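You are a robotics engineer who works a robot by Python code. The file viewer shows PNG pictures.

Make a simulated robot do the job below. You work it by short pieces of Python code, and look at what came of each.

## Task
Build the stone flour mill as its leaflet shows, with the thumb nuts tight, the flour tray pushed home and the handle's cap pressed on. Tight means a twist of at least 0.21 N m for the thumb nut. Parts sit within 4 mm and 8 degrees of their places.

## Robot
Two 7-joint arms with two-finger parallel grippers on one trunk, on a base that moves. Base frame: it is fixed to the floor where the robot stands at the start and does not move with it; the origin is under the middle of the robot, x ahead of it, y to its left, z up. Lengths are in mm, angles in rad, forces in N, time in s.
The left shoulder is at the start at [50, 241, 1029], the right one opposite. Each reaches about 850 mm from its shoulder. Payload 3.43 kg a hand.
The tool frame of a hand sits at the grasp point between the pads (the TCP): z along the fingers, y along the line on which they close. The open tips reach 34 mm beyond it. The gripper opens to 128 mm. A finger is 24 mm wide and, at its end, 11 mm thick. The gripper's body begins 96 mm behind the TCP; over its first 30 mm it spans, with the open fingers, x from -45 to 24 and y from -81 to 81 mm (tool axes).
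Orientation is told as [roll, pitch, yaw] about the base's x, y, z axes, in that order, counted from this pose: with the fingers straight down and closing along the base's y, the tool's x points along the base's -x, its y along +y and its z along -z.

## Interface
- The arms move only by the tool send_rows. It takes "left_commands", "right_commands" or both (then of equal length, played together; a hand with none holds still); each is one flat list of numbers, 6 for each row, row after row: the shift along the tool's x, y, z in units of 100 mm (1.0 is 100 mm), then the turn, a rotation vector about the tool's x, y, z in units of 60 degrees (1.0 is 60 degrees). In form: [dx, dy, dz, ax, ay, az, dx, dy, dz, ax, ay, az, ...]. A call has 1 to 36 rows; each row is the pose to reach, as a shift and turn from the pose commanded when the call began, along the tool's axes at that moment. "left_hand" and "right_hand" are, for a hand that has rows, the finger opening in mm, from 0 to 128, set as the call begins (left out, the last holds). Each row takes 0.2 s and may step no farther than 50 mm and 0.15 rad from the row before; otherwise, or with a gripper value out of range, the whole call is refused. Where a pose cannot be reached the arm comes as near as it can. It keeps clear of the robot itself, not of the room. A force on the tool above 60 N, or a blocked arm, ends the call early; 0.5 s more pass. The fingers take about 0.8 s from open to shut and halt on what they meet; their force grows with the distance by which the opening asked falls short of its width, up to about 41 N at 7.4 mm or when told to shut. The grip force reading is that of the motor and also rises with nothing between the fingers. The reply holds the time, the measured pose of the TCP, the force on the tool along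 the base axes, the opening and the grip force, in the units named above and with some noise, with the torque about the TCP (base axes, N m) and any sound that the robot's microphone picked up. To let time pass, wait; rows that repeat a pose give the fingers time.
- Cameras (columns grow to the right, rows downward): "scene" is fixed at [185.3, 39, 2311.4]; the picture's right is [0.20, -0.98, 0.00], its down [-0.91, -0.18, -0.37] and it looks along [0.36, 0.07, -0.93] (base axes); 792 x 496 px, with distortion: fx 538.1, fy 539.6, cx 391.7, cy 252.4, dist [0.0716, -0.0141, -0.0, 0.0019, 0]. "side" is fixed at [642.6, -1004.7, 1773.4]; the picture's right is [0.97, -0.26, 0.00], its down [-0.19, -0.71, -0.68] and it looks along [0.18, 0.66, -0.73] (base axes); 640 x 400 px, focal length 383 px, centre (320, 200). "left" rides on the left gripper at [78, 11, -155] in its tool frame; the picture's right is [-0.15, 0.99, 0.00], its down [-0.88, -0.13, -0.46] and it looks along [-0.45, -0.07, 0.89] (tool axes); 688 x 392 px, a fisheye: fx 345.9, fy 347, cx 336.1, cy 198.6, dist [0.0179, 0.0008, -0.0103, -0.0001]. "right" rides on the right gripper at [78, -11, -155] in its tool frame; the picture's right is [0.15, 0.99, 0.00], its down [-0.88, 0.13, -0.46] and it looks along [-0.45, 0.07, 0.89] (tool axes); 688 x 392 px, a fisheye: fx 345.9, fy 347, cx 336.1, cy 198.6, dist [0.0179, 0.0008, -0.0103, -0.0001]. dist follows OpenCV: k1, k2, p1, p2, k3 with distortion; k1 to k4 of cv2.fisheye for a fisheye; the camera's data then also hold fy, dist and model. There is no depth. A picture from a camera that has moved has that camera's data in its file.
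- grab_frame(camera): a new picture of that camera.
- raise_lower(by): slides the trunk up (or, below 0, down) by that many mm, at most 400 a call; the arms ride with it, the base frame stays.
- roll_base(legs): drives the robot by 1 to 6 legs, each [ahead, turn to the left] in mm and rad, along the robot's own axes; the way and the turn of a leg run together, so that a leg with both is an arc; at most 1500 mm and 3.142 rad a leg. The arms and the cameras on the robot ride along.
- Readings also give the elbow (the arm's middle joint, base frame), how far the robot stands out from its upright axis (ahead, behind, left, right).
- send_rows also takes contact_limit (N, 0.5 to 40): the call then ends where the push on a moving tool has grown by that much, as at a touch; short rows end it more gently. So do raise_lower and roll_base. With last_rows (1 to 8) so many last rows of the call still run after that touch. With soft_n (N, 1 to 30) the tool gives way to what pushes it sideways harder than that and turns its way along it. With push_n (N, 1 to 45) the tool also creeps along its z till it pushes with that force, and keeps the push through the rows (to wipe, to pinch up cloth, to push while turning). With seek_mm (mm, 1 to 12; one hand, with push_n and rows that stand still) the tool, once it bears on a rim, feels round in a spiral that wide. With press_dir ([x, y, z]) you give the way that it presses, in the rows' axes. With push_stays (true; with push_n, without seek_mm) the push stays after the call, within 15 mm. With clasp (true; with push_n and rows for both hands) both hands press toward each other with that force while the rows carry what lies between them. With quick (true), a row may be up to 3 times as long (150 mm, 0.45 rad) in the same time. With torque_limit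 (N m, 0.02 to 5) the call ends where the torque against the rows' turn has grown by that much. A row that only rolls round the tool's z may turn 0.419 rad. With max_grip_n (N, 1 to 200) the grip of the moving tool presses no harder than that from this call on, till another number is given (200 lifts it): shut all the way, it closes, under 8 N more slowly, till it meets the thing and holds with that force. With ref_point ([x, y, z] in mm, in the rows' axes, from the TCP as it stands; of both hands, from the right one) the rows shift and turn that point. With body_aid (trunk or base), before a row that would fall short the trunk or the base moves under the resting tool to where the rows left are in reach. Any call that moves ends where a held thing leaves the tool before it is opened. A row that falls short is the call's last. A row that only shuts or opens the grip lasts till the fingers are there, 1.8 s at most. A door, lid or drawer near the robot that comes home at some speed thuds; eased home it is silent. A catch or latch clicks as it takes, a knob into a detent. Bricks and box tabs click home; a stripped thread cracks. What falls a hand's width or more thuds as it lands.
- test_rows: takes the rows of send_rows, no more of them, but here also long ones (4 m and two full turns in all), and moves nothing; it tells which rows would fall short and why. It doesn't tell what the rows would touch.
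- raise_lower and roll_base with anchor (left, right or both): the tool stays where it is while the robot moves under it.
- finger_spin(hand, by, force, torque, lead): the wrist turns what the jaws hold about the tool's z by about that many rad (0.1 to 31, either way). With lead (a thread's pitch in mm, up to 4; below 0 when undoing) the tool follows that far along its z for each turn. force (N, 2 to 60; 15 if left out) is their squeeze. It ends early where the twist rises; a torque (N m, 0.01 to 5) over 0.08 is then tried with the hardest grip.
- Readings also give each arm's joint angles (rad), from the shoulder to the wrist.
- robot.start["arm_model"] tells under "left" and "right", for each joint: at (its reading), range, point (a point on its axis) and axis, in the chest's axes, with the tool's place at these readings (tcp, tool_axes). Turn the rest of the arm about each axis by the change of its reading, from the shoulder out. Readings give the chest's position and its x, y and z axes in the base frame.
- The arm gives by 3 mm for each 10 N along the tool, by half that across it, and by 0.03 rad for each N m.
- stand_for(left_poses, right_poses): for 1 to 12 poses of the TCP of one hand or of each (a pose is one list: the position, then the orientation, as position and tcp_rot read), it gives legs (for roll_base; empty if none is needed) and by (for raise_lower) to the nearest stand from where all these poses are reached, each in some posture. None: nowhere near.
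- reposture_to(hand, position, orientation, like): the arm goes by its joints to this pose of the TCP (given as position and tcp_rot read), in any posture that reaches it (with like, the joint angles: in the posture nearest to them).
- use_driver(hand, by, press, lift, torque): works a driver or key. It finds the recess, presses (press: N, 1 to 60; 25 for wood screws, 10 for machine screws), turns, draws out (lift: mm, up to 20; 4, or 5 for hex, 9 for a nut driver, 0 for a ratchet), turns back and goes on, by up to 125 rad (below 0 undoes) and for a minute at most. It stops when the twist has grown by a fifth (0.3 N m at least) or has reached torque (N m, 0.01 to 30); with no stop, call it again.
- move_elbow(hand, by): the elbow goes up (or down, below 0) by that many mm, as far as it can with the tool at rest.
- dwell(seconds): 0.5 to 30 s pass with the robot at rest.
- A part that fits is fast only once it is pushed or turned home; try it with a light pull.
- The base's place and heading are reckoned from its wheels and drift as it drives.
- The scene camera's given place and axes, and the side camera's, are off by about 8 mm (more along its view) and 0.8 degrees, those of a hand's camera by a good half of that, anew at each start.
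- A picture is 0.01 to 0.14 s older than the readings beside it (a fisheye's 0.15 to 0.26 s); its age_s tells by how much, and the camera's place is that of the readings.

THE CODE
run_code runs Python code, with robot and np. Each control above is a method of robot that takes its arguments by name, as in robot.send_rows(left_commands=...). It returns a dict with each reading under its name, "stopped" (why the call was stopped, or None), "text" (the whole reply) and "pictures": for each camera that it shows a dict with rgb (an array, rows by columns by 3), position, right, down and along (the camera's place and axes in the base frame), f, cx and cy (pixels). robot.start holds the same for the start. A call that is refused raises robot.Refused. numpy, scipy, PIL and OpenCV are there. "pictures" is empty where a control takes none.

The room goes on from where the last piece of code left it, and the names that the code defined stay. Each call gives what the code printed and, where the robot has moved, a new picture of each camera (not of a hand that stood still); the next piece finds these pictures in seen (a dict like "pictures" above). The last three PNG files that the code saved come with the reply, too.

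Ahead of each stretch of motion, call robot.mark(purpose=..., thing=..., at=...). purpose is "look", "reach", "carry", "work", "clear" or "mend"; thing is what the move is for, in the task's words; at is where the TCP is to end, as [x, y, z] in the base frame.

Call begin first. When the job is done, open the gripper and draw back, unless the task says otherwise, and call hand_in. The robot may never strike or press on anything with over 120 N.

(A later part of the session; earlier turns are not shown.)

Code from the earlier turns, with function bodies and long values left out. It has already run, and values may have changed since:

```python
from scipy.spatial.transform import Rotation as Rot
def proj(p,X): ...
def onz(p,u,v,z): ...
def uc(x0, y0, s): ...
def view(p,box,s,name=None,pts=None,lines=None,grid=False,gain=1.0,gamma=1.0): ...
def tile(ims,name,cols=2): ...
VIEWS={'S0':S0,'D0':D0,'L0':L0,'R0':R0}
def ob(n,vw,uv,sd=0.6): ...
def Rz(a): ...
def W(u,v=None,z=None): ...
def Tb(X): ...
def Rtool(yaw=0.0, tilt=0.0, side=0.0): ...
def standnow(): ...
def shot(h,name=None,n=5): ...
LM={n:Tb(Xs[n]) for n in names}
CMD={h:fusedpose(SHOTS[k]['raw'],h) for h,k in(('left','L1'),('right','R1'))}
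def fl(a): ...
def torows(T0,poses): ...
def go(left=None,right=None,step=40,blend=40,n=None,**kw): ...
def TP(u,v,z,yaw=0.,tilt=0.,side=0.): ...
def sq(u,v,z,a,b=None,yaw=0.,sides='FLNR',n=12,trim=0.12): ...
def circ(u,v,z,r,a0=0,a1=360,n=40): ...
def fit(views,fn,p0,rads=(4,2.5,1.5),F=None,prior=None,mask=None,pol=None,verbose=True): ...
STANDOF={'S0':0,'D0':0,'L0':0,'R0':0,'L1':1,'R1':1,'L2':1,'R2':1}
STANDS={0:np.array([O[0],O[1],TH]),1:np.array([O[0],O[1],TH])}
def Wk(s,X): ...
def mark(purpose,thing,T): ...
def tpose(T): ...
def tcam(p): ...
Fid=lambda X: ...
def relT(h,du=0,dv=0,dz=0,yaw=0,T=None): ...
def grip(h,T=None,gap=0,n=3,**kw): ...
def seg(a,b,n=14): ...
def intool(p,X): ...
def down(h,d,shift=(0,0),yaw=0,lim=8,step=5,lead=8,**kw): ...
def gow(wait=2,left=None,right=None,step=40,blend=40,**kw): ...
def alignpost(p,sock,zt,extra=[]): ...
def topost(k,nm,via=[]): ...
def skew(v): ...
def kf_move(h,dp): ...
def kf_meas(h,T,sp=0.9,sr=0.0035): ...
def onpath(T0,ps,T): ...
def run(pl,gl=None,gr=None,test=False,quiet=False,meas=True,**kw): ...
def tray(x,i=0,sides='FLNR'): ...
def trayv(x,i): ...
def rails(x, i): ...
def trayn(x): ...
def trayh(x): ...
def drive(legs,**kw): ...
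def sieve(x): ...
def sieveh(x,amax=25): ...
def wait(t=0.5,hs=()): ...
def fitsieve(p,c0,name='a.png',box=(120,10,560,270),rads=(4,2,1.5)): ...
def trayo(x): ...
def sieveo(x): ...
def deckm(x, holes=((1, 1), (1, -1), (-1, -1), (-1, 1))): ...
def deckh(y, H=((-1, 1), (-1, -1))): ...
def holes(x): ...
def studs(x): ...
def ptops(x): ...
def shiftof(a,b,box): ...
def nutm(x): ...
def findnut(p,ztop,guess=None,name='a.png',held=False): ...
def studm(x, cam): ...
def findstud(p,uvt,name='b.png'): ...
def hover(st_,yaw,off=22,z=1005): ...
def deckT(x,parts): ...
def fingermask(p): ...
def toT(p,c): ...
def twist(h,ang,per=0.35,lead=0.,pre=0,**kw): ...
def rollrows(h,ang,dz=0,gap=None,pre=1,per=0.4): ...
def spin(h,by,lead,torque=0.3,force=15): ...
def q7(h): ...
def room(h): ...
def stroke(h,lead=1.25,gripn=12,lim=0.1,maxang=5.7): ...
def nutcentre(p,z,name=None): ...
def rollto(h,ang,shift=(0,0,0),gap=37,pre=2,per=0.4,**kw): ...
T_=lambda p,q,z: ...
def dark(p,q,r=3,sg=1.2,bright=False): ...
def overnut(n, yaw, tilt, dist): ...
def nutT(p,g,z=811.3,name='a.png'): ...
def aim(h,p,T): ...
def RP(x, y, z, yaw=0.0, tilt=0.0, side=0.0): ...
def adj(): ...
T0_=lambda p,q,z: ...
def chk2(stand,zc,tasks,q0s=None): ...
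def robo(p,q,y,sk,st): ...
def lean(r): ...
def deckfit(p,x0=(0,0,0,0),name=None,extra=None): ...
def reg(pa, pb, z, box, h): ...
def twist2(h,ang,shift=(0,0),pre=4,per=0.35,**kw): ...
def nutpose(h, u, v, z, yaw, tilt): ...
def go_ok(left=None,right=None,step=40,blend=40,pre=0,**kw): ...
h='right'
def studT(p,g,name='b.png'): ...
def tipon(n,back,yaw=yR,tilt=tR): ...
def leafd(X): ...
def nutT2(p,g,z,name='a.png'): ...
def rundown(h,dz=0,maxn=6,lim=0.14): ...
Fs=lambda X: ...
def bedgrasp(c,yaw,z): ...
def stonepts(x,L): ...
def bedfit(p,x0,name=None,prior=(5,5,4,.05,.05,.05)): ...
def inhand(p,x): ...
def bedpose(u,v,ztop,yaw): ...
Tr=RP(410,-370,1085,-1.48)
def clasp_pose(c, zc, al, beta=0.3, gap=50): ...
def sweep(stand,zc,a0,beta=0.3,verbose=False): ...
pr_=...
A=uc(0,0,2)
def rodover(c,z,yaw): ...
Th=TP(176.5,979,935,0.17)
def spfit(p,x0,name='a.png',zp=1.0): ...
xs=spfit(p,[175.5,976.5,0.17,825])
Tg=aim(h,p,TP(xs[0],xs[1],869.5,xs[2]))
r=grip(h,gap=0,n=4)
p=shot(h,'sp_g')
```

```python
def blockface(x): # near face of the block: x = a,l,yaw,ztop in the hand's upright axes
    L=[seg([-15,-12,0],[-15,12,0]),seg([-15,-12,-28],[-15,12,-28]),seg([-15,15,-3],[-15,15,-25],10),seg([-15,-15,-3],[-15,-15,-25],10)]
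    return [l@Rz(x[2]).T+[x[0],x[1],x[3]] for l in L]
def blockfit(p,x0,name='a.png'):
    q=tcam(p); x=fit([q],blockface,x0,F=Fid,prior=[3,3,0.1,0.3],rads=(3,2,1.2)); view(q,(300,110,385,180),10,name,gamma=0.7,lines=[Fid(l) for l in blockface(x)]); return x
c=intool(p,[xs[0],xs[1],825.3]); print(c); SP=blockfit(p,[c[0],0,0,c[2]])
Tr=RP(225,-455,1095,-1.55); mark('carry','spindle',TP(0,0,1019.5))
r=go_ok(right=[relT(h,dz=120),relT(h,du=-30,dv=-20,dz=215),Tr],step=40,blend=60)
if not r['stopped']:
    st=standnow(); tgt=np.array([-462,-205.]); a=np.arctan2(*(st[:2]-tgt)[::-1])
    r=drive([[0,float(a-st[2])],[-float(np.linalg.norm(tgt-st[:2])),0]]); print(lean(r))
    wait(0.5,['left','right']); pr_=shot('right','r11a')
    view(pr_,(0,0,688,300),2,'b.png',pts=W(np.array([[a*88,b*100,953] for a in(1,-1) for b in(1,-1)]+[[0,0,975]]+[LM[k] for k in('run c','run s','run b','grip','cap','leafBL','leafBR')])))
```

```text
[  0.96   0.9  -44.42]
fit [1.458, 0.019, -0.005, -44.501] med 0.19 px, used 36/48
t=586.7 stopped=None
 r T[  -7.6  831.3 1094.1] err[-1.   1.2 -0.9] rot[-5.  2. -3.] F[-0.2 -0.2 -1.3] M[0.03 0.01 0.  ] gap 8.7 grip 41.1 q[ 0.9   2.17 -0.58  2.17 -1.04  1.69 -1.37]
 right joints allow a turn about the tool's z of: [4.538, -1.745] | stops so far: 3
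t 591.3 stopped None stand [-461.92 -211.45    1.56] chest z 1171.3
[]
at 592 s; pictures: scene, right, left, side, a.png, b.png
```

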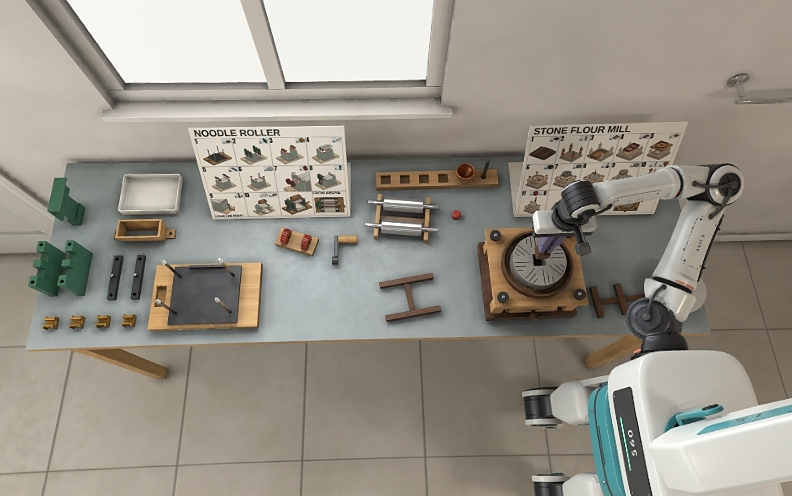

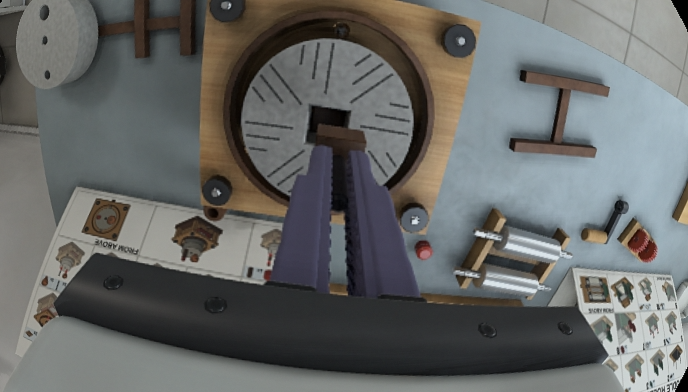

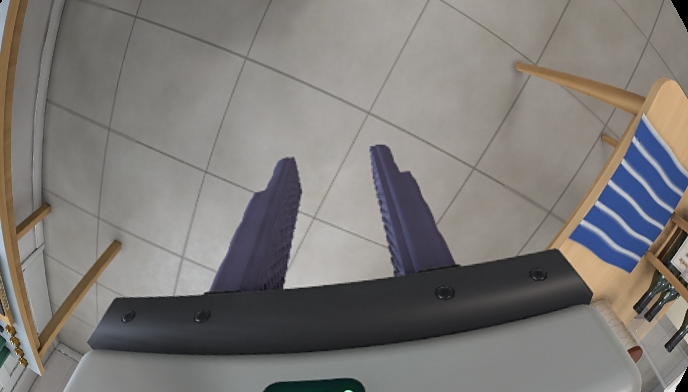

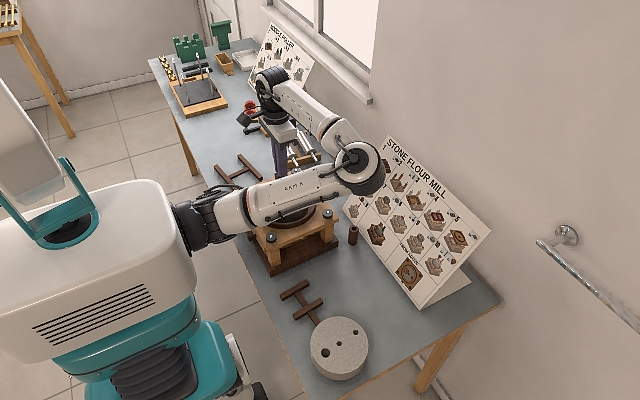

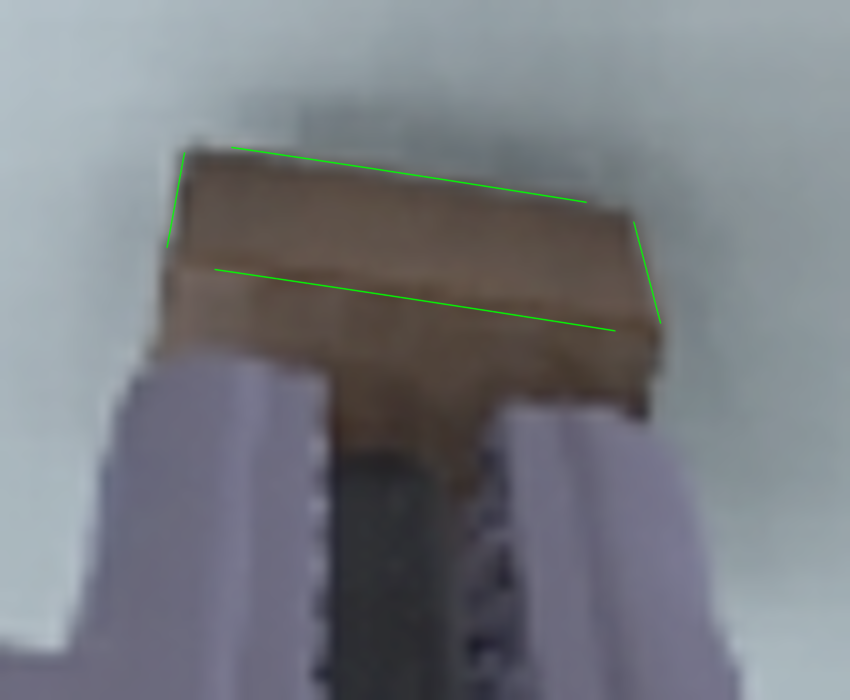

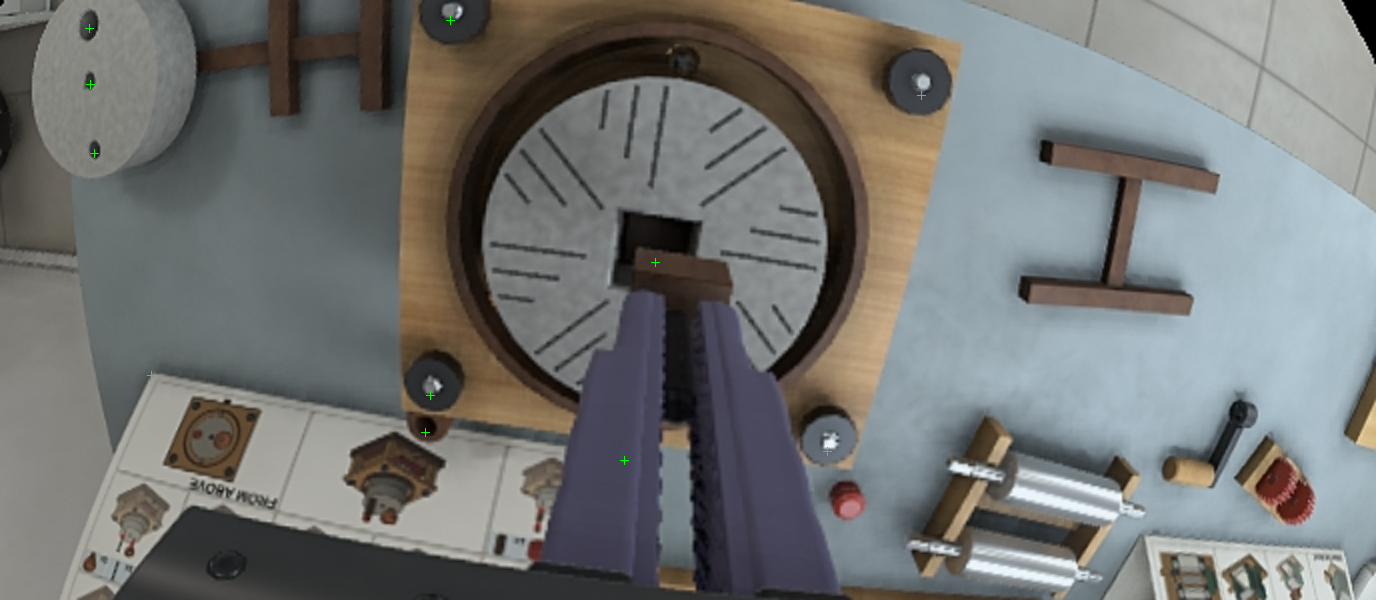

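```python
A=uc(0,0,2); STANDS[11]=STANDS[10].copy(); VIEWS['r11a']=pr_; STANDOF['r11a']=11
for n,q in {'studNR':(452,11),'studNL':(923,82),'studFR':(430,386),'studFL':(830,442),'run b':(89,25),'run c':(90,81),'run s':(95,150),'leafBR':(152,374),'grip':(427,427)}.items(): ob(n,'r11a',A(*q),0.7)
adj(); p=VIEWS['r11a']; print({k:LM[k].round(1) for k in('studNR','studNL','studFL','studFR','run c','grip')})
xb=bedfit(p,[0,-1,975.5,0,0,0]); SP2=blockfit(p,SP); 
def sppose(u,v,zbot,yaw): R=Rtool(yaw-SP[2]); return (W(u,v,zbot)-R@Fid([SP[0],SP[1],SP[3]-28]),R)
Th=aim(h,p,sppose(xb[0],xb[1],xb[2]+7,xb[5]))
r=go_ok(right=[Th],step=16); wait(0.5,[h]); p=shot(h,'sp_o'); xb=bedfit(p,xb); SP2=blockfit(p,SP,'b.png')
print('hole in tool',intool(p,xb[:3]),'yaw',xb[5]-tpose(p['T'])[5],'block',SP2)
view(p,(290,90,390,190),9,'a.png',gamma=0.7,lines=[W(l) for l in sq(xb[0],xb[1],xb[2],32,yaw=xb[5],trim=0)])
```

```text
rms 0.56 fing [11.61 33.44]
 outlier l8a baseNL [ 4.29 -2.35]
 outlier r8a baseNR [2.73 3.06]
 outlier r9a studFR [ 0.16 -3.03]
O [ 754.53 -225.94    0.  ] TH 0.3198 stand [-458.39 -208.43    1.55]
{'studNR': array([-88. , -99.9, 951.9]), 'studNL': array([-88.3,  99.6, 954. ]), 'studFL': array([ 87.2,  99.1, 954.1]), 'studFR': array([  87.5, -100.6,  952.3]), 'run c': array([ -56.7, -407.8,  857.2]), 'grip': array([ 162.5, -131.1,  869.5])}
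bed [  0.76  -1.48 976.46] [-3.   3.8 -6.7] med 0.05 n 124
fit [0.097, -0.798, -0.043, -41.506] med 0.25 px, used 38/48
t=593.0 stopped=None
 r T[  -1.5   -2.8 1055.1] err[-0.4 -0.3 -0. ] rot[-4.  2.  0.] F[-0.4 -0.4 -0.5] M[0.   0.   0.01] gap 8.7 grip 40.9 q[ 0.96  2.2  -0.75  2.26 -1.11  1.57 -1.39]
 right joints allow a turn about the tool's z of: [4.538, -1.745] | stops so far: 3
bed [  0.05  -1.44 975.53] [-1.8  5.2 -7.1] med 0.08 n 115
fit [0.875, -0.016, -0.019, -44.498] med 0.27 px, used 36/48
hole in tool [  1.56   1.6  -80.49] yaw -0.004310685287474433 block [  0.88  -0.02  -0.02 -44.5 ]
at 594 s; pictures: scene, right, side, b.png, a.png
```

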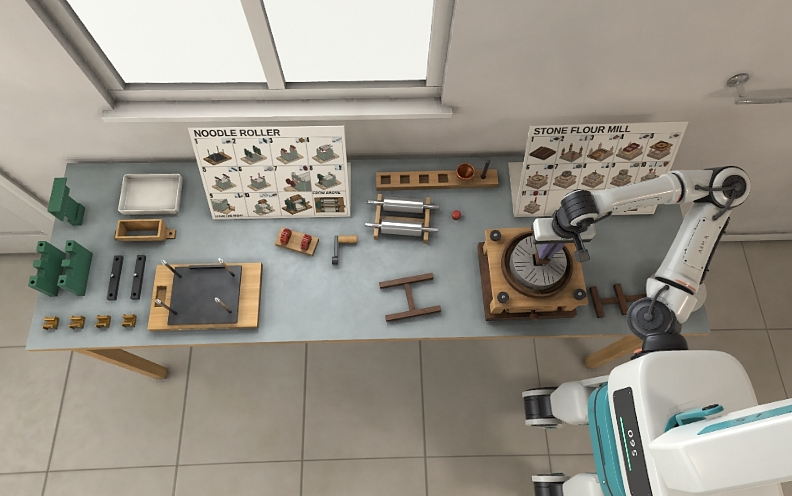

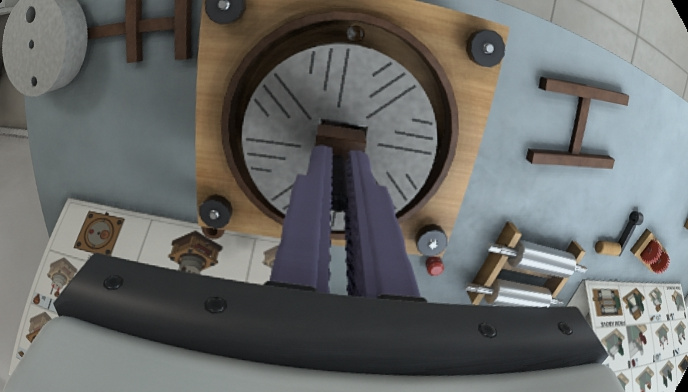

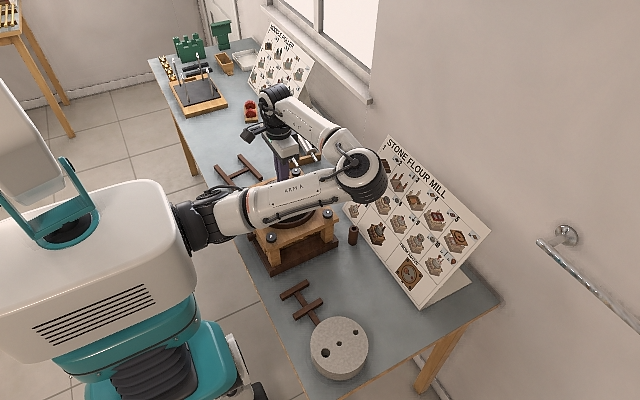

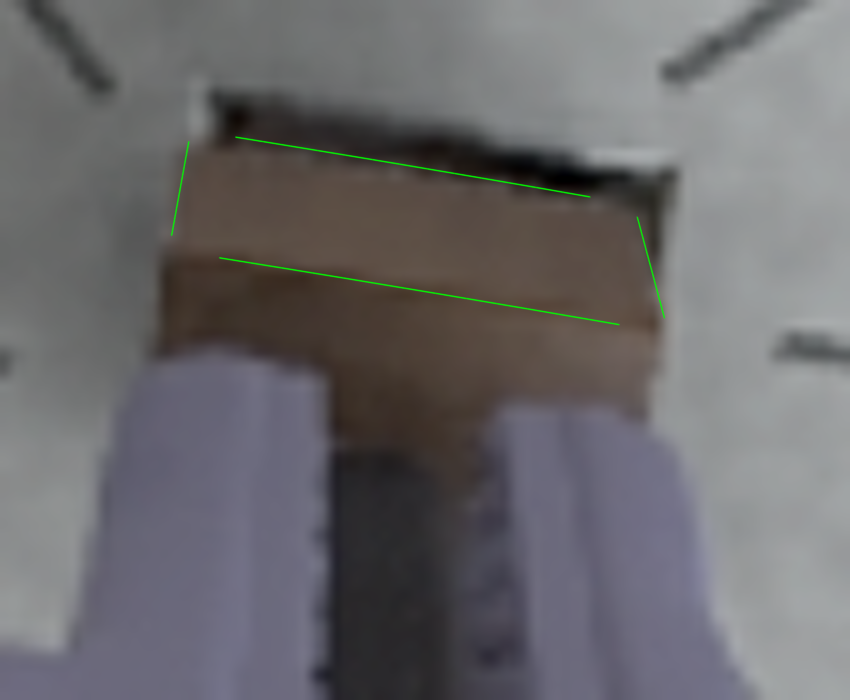

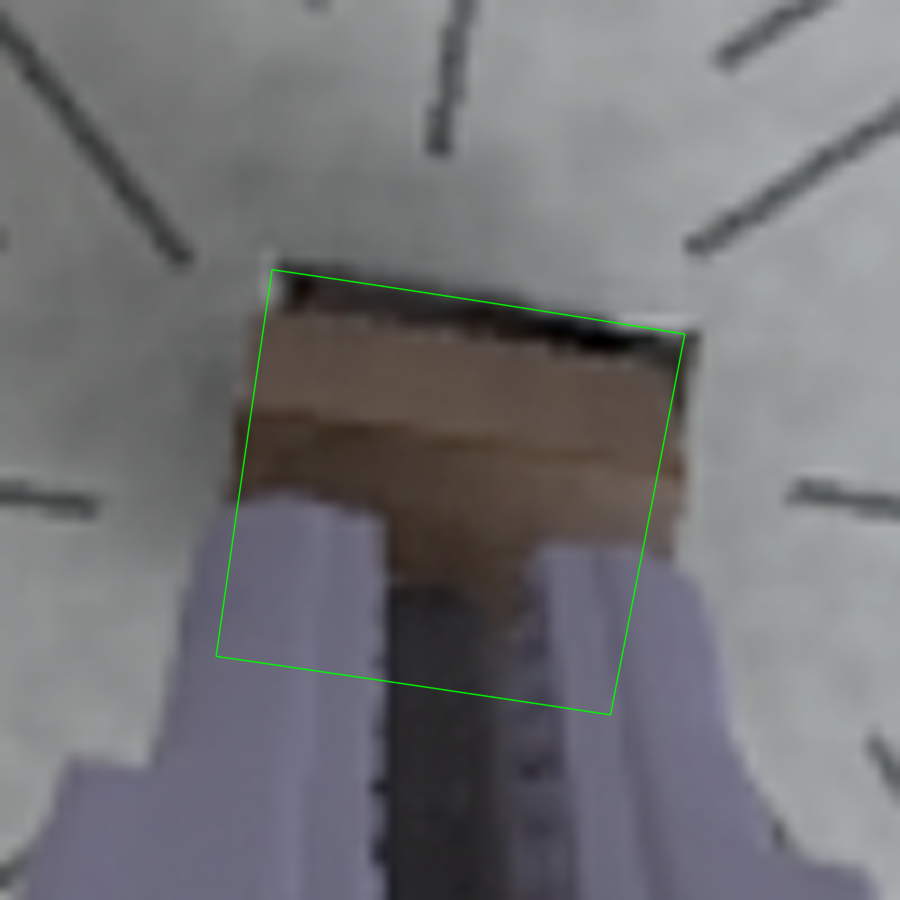

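```python
r=down(h,41,shift=(0.3,1.5),lim=5,lead=4,step=6)
p=shot(h,'sp_d'); print(tpose(p['T'])); xb=bedfit(p,xb); print('hole in tool',intool(p,xb[:3]))
view(p,(290,90,390,190),9,'a.png',gamma=0.7,lines=[W(l) for l in sq(xb[0],xb[1],xb[2],32,yaw=xb[5],trim=0)])
```

```text
t=596.0 stopped=stopped in row 9 (right hand): the force on the tool changed by as much as was asked; the commanded pose now lies on the row's line, as far along as the tool got
 r T[  -0.2   -1.9 1019.7] err[ 0.8 -0.7  0. ] rot[ 5. -0.  0.] F[ 0.2 -0.4  0.3] M[-0.03 -0.    0.  ] gap 8.7 grip 40.5 q[ 0.95  2.2  -0.87  2.31 -1.2   1.46 -1.38]
 right joints allow a turn about the tool's z of: [4.538, -1.571] | stops so far: 3 | stopped in row 9 (right hand): the force on the tool changed by as much as was asked; the commanded pose now lies on the row's line, as far along as the tool got
[  -0.33   -2.31 1020.      0.      0.     -0.  ]
bed [  0.66  -2.76 976.64] [-1.8  2.7 -8.3] med 0.08 n 114
hole in tool [  1.06  -0.57 -43.36]
at 596 s; pictures: scene, right, side, a.png
```

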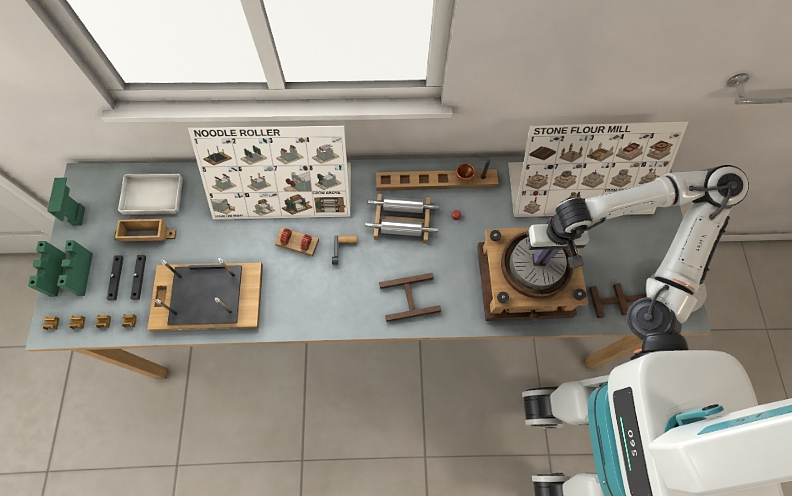

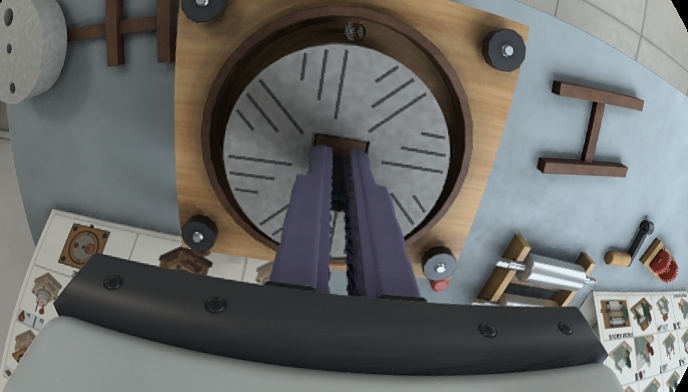

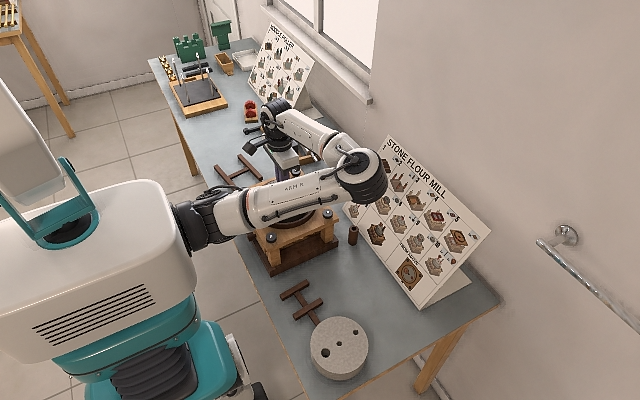

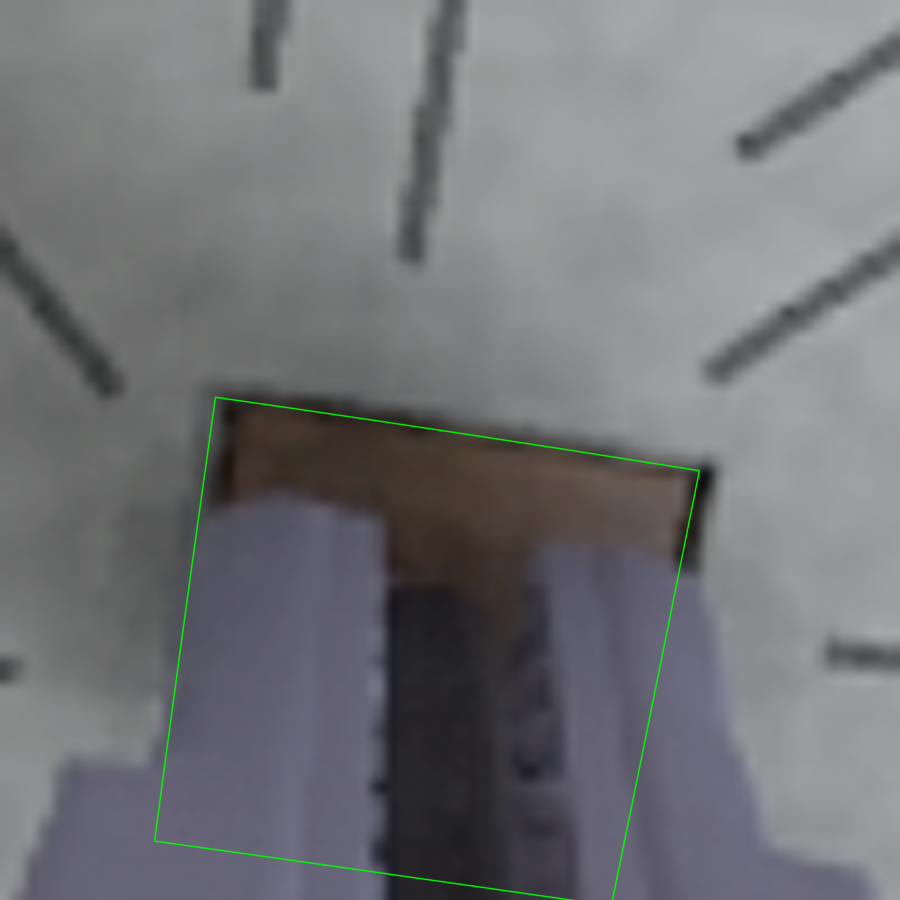

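```python
Tu=relT(h,du=8,dz=78); mark('clear','spindle',Tu)
r=gow(2,right=[relT(h,dz=50),Tu],step=24,blend=15,gr=50)
wait(0.5,[h]); p=shot(h,'sp_e'); xb=bedfit(p,xb)
uv=proj(p,W(xb[0],xb[1],1027))[0]; print(uv); view(p,(290,100,390,200),9,'a.png',gamma=0.7,pts=W(np.array([[xb[0],xb[1],xb[2]+51],[xb[0],xb[1],xb[2]]])),lines=[W(l) for l in sq(xb[0],xb[1],xb[2],32,yaw=xb[5],trim=0)])
```

```text
t=598.4 stopped=None
 r T[   7.5   -1.9 1097.6] err[ 0.5 -0.7 -0.1] rot[5. 1. 0.] F[-0.6  0.3 -0.9] M[-0.01 -0.03  0.01] gap 49.9 grip 0.1 q[ 0.94  2.2  -0.61  2.17 -1.04  1.69 -1.41]
 right joints allow a turn about the tool's z of: [4.538, -1.745] | stops so far: 3
bed [  0.18  -2.04 975.66] [-3.5  4.  -7.9] med 0.05 n 141
[337.1  136.75]
at 599 s; pictures: scene, right, side, a.png
```

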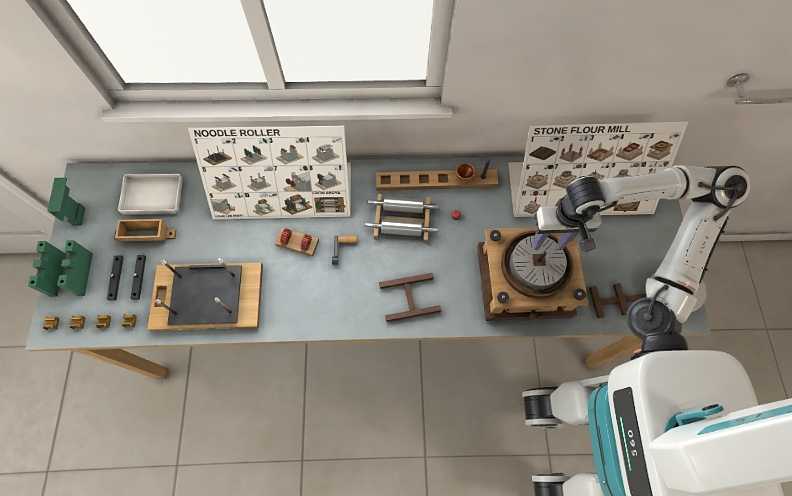

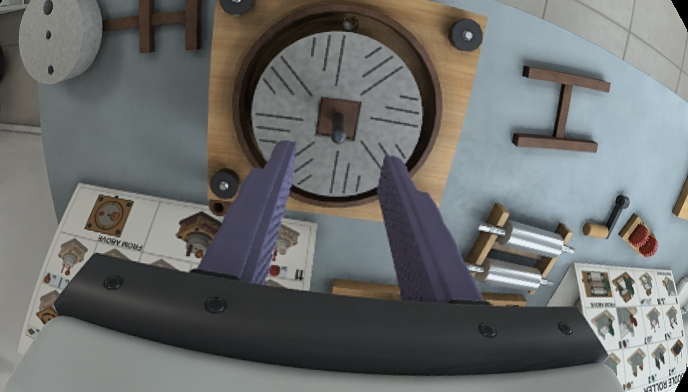

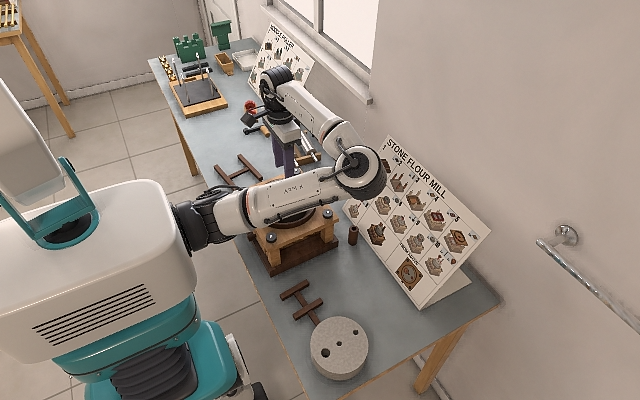

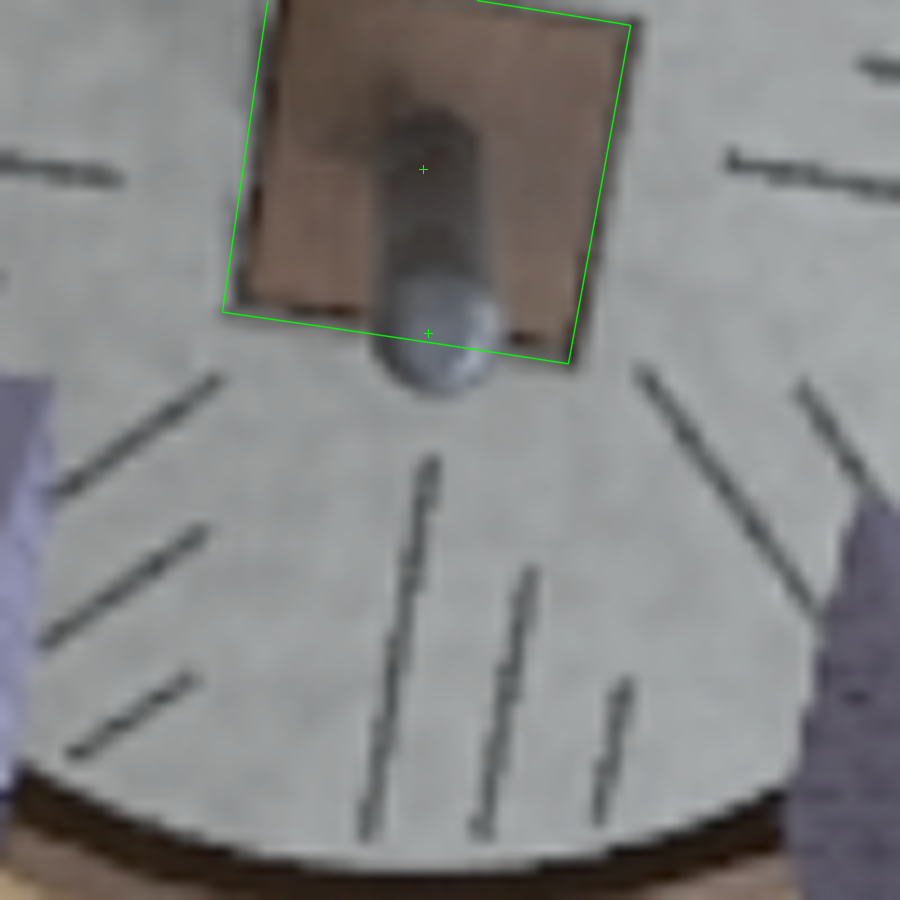

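```python
VIEWS['r11b']=p; STANDOF['r11b']=11
ob('rod','r11b',uc(290,100,9)(435,337),0.4)
ims=[]
for n in('studNL','studFR'):
    uv=proj(p,W(LM[n]))[0]; ims.append(view(p,(round(uv[0])-20,round(uv[1])-20,round(uv[0])+20,round(uv[1])+20),12,gamma=0.8,pts=W(LM[n][None]))); print(n,np.round(uv)-20)
robot.mark(purpose='reach',thing='runner stone',at=fl(W(-57,-408,870).round(1)))
st=standnow(); r=drive([[0,float(0.0-st[2])]]); print(lean(r))
wait(0.5,['left','right']); pl_=shot('left','l12a'); pr_=shot('right','r12a')
pts=W(np.array([LM[k] for k in('studNR','studNL','studFL','studFR','run c','run s','run b','grip','cap','leafBL','leafBR','baseNL','baseFL','pin','hopper')]+[[0.2,-1.4,1027]]))
tile(ims,'c.png'); view(pl_,(0,0,688,300),2,'a.png',pts=pts); print(tpose(CMD['left']),tpose(CMD['right']))
```

```text
studNL [449.  16.]
studFR [203. 167.]
t 603.1 stopped None stand [-458.37 -205.49   -0.06] chest z 1170.8
[]
[-100.77   80.07 1084.7    -0.     -0.      0.53] [-274.29 -681.7  1097.35    0.      0.     -1.62]
at 604 s; pictures: scene, right, left, side, c.png, a.png
```

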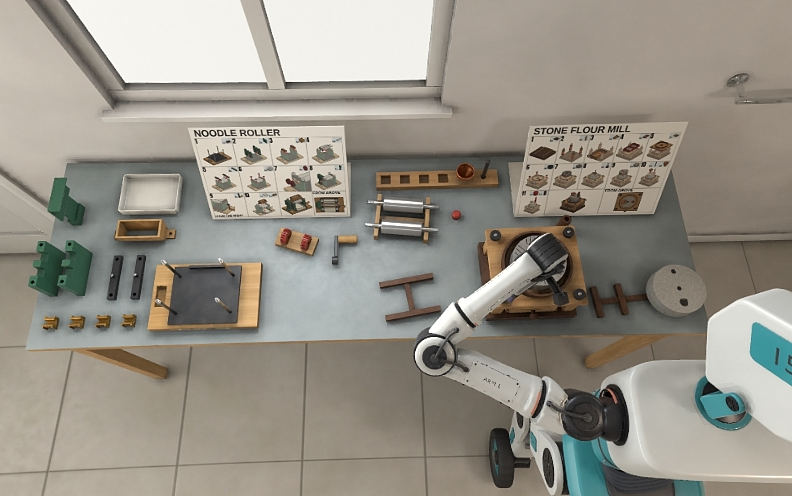

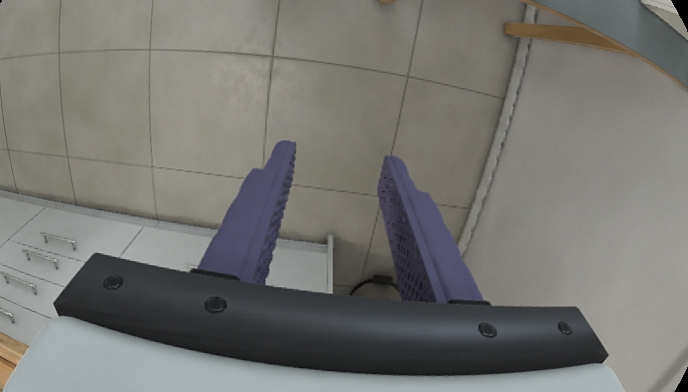

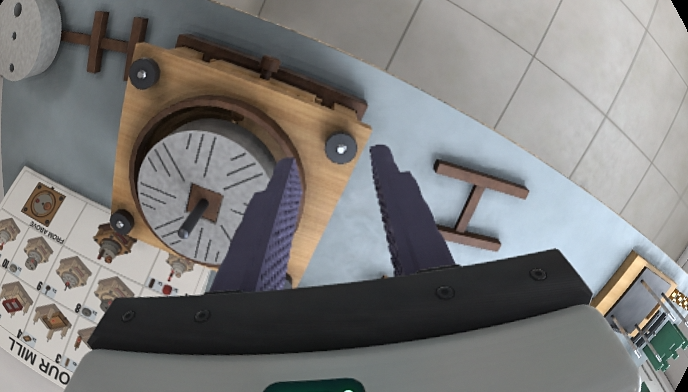

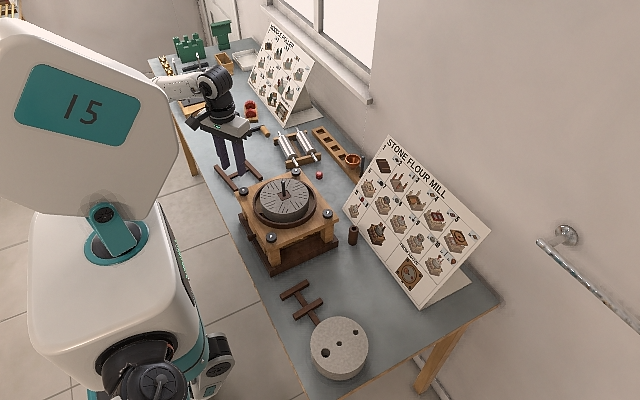

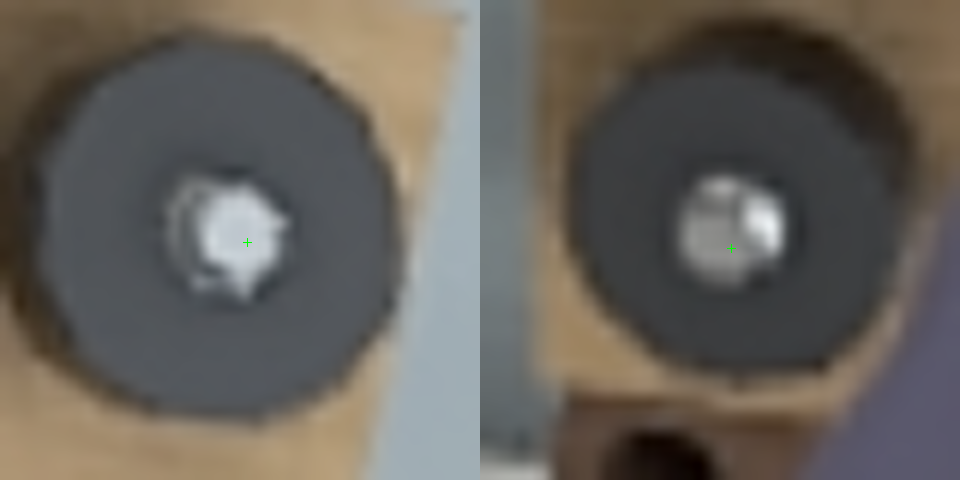

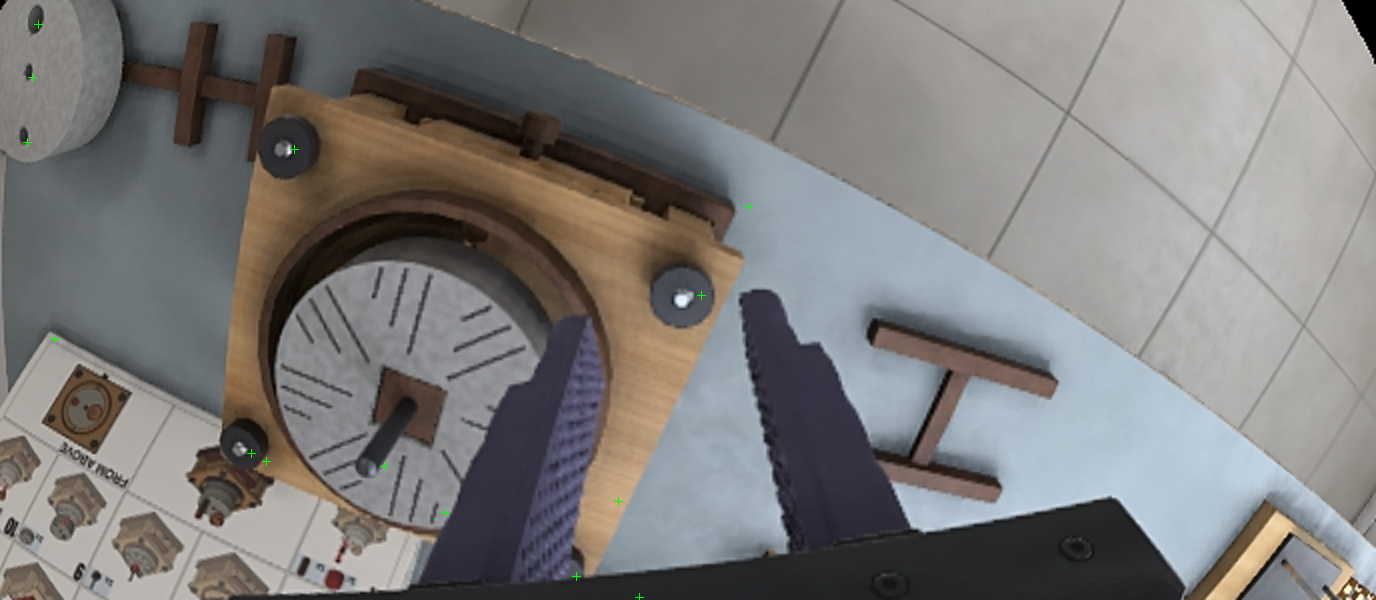

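```python
ob('studNL','r11b',uc(449,16,12)(238,233),0.4); ob('studFR','r11b',uc(203,167,12)(714-480,243),0.4)
A=uc(0,0,2); STANDS[12]=STANDS[11].copy(); VIEWS['l12a']=pl_; STANDOF['l12a']=12
for n,q in {'studNR':(281,149),'studNL':(682,300),'studFR':(238,450),'rod':(367,468),'run b':(36,19),'run c':(28,72),'run s':(23,136),'leafBR':(51,333),'baseNL':(734,208)}.items(): ob(n,'l12a',A(*q),0.7)
LM['rod']=np.array([0.2,-1.4,1027]); adj(); print({k:LM[k].round(1) for k in('studNR','studNL','studFL','studFR','run c','run s','run b','rod')})
q8=VIEWS['r8a']; Fq=lambda X:Wk(STANDS[8],np.array(X,float))
xr=fit([q8],lambda x:circ(x[0],x[1],856.8,x[2],n=80),[-57,-408,70],F=Fq,prior=[3,3,2],mask=fingermask(q8))
for n,r0 in(('run c',6),('run s',6),('run b',11)): fit([q8],lambda x:circ(x[0],x[1],856.8,x[2],n=24),[LM[n][0],LM[n][1],r0],F=Fq,prior=[3,3,2],rads=(2.5,1.5))
A0=-0.75; RC=LM['run c'][:2]
def both(c,zc,a,off=0,beta=0.3):
    out={}
    for h_,o in(('right',0),('left',np.pi)):
        T=clasp_pose(c,zc,a+o,beta); out[h_]=relT(h_,off*np.cos(a+o),off*np.sin(a+o),0,T=T)
    return out
ways={h_:[both(RC,960,A0,14)[h_],both(RC,836,A0,0)[h_],both(RC,960,A0-0.1)[h_],both((-40,-290),1050,A0-0.55)[h_],both((-20,-150),1065,A0-1.1)[h_],both((0,0),1065,A0-1.642)[h_],both((0,0),1000,A0-1.642)[h_]] for h_ in('left','right')}
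print(robot.test_rows(**{h_+'_commands':torows(CMD[h_],w) for h_,w in ways.items()})['text'])
for h_ in ways: print(h_,tpose(ways[h_][1]),tpose(ways[h_][-1]))
```

```text
rms 0.56 fing [11.62 33.43]
 outlier l8a baseNL [ 4.03 -1.52]
 outlier r8a baseNR [2.77 3.13]
O [ 760.27 -232.58    0.  ] TH 0.3053 stand [-458.82 -204.04   -0.05]
{'studNR': array([-87.9, -99.9, 952. ]), 'studNL': array([-88.1,  99.7, 954.8]), 'studFL': array([ 87. ,  99.1, 954.6]), 'studFR': array([  87.6, -100.7,  952.4]), 'run c': array([ -56.8, -407.9,  857. ]), 'run s': array([  -6.9, -404.2,  856.9]), 'run b': array([ -97.2, -411.1,  856.8]), 'rod': array([   0.8,   -0.3, 1027.2])}
fit [-56.569, -408.046, 70.561] med 0.10 px, used 67/80
fit [-56.996, -407.48, 6.051] med 0.11 px, used 22/24
fit [-6.819, -403.872, 6.529] med 0.19 px, used 24/24
fit [-96.834, -410.658, 10.771] med 0.15 px, used 24/24
every row is in reach
left [-120.21 -348.84  863.98    0.      0.3     2.39] [  63.39   59.   1027.98    0.      0.3     0.75]
right [   6.52 -466.9   863.98   -0.      0.3    -0.75] [ -63.39  -59.   1027.98    0.      0.3    -2.39]
at 604 s; pictures: scene, side
```

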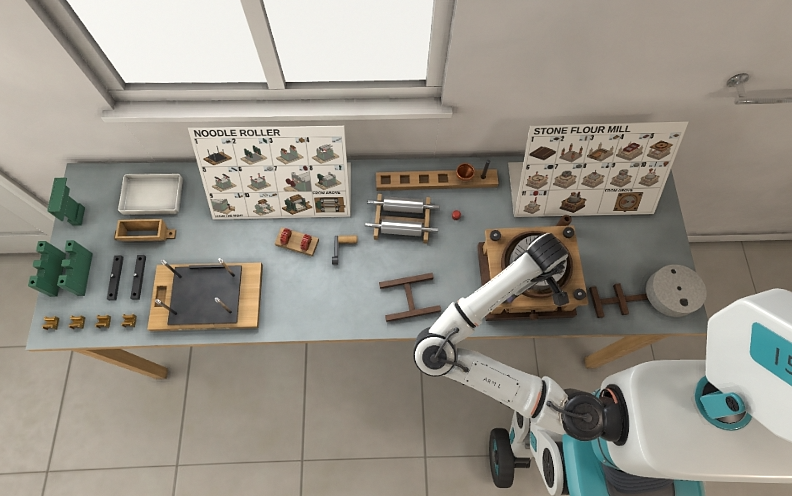

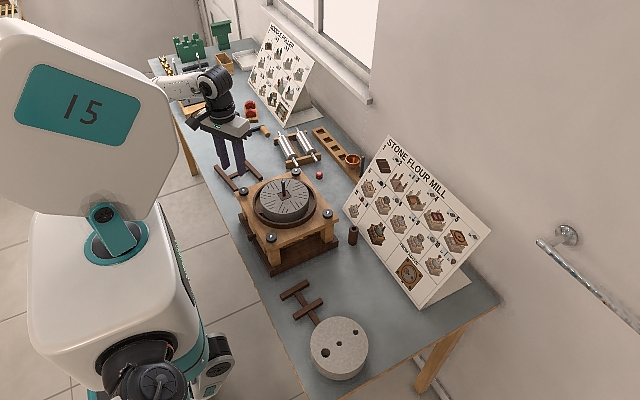

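```python
Hv=both(RC,885,A0,12); Hi=both(RC,985,A0,14)
mark('reach','runner stone',both(RC,836,A0)['right'])
r=go_ok(left=[TP(-125,-200,1075,1.7,-0.15),Hi['left'],Hv['left']],right=[TP(-90,-560,1060,-1.0,-0.2),Hi['right'],Hv['right']],step=34,blend=50,gl=50,gr=50)
wait(0.5,['left','right']); pl_=shot('left','run_hl'); pr_=shot('right','run_hr')
def runmodel(x): return [l@(Rot.from_rotvec([x[3],x[4],0]).as_matrix()@Rz(x[5])).T+x[:3] for l in circ(0,0,0,70.3,n=90)+circ(0,0,0,6.1,n=14)+circ(50.2,0,0,6.5,n=14)+circ(-40,0,0,10.8,n=20)]
def runfit(p,x0,name=None,prior=(5,5,3,.02,.02,.05),rads=(5,2.5,1.3),ret=False):
    x=fit([p],runmodel,np.array(x0,float),prior=prior,rads=rads,mask=fingermask(p),verbose=False); print(p['cam'],'runner',x[:3].round(2),(x[3:]*1e3).round(1))
    im=view(p,(170,0,510,220),2.5,name,gamma=0.8,lines=[W(l) for l in runmodel(x)]); return (x,im) if ret else x
x0=[*RC,857,0,0,0.073]; (xl,il),(xr,ir)=runfit(pl_,x0,ret=True),runfit(pr_,x0,ret=True); tile([il,ir],'a.png')
```

```text
t=608.5 stopped=None
 l T[-130.  -339.3  913.7] err[-1.   1.3  0.7] rot[-4.  3. -2.] F[0.2 0.  0.2] M[ 0.01 -0.   -0.01] gap 50.3 grip 0.0 q[ 1.76 -0.04 -1.82  1.88 -1.76  1.16  1.28]
 r T[  14.7 -474.4  913.2] err[-0.6  0.7  0.2] rot[ 1. -1. -1.] F[ 0.4 -0.3  0. ] M[-0.04  0.01  0.02] gap 49.9 grip 0.0 q[-1.12  2.56  0.67  1.38 -0.72  1.21 -2.08]
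 left joints allow a turn about the tool's z of: [4.189, -1.745] | right joints allow a turn about the tool's z of: [5.061, -0.873] | stops so far: 3
left runner [ -59.31 -408.35  857.32] [-31.4 -12.7  85.3]
right runner [ -59.77 -408.45  858.16] [ 2.7 -1.4 77. ]
at 609 s; pictures: scene, right, left, side, a.png
```

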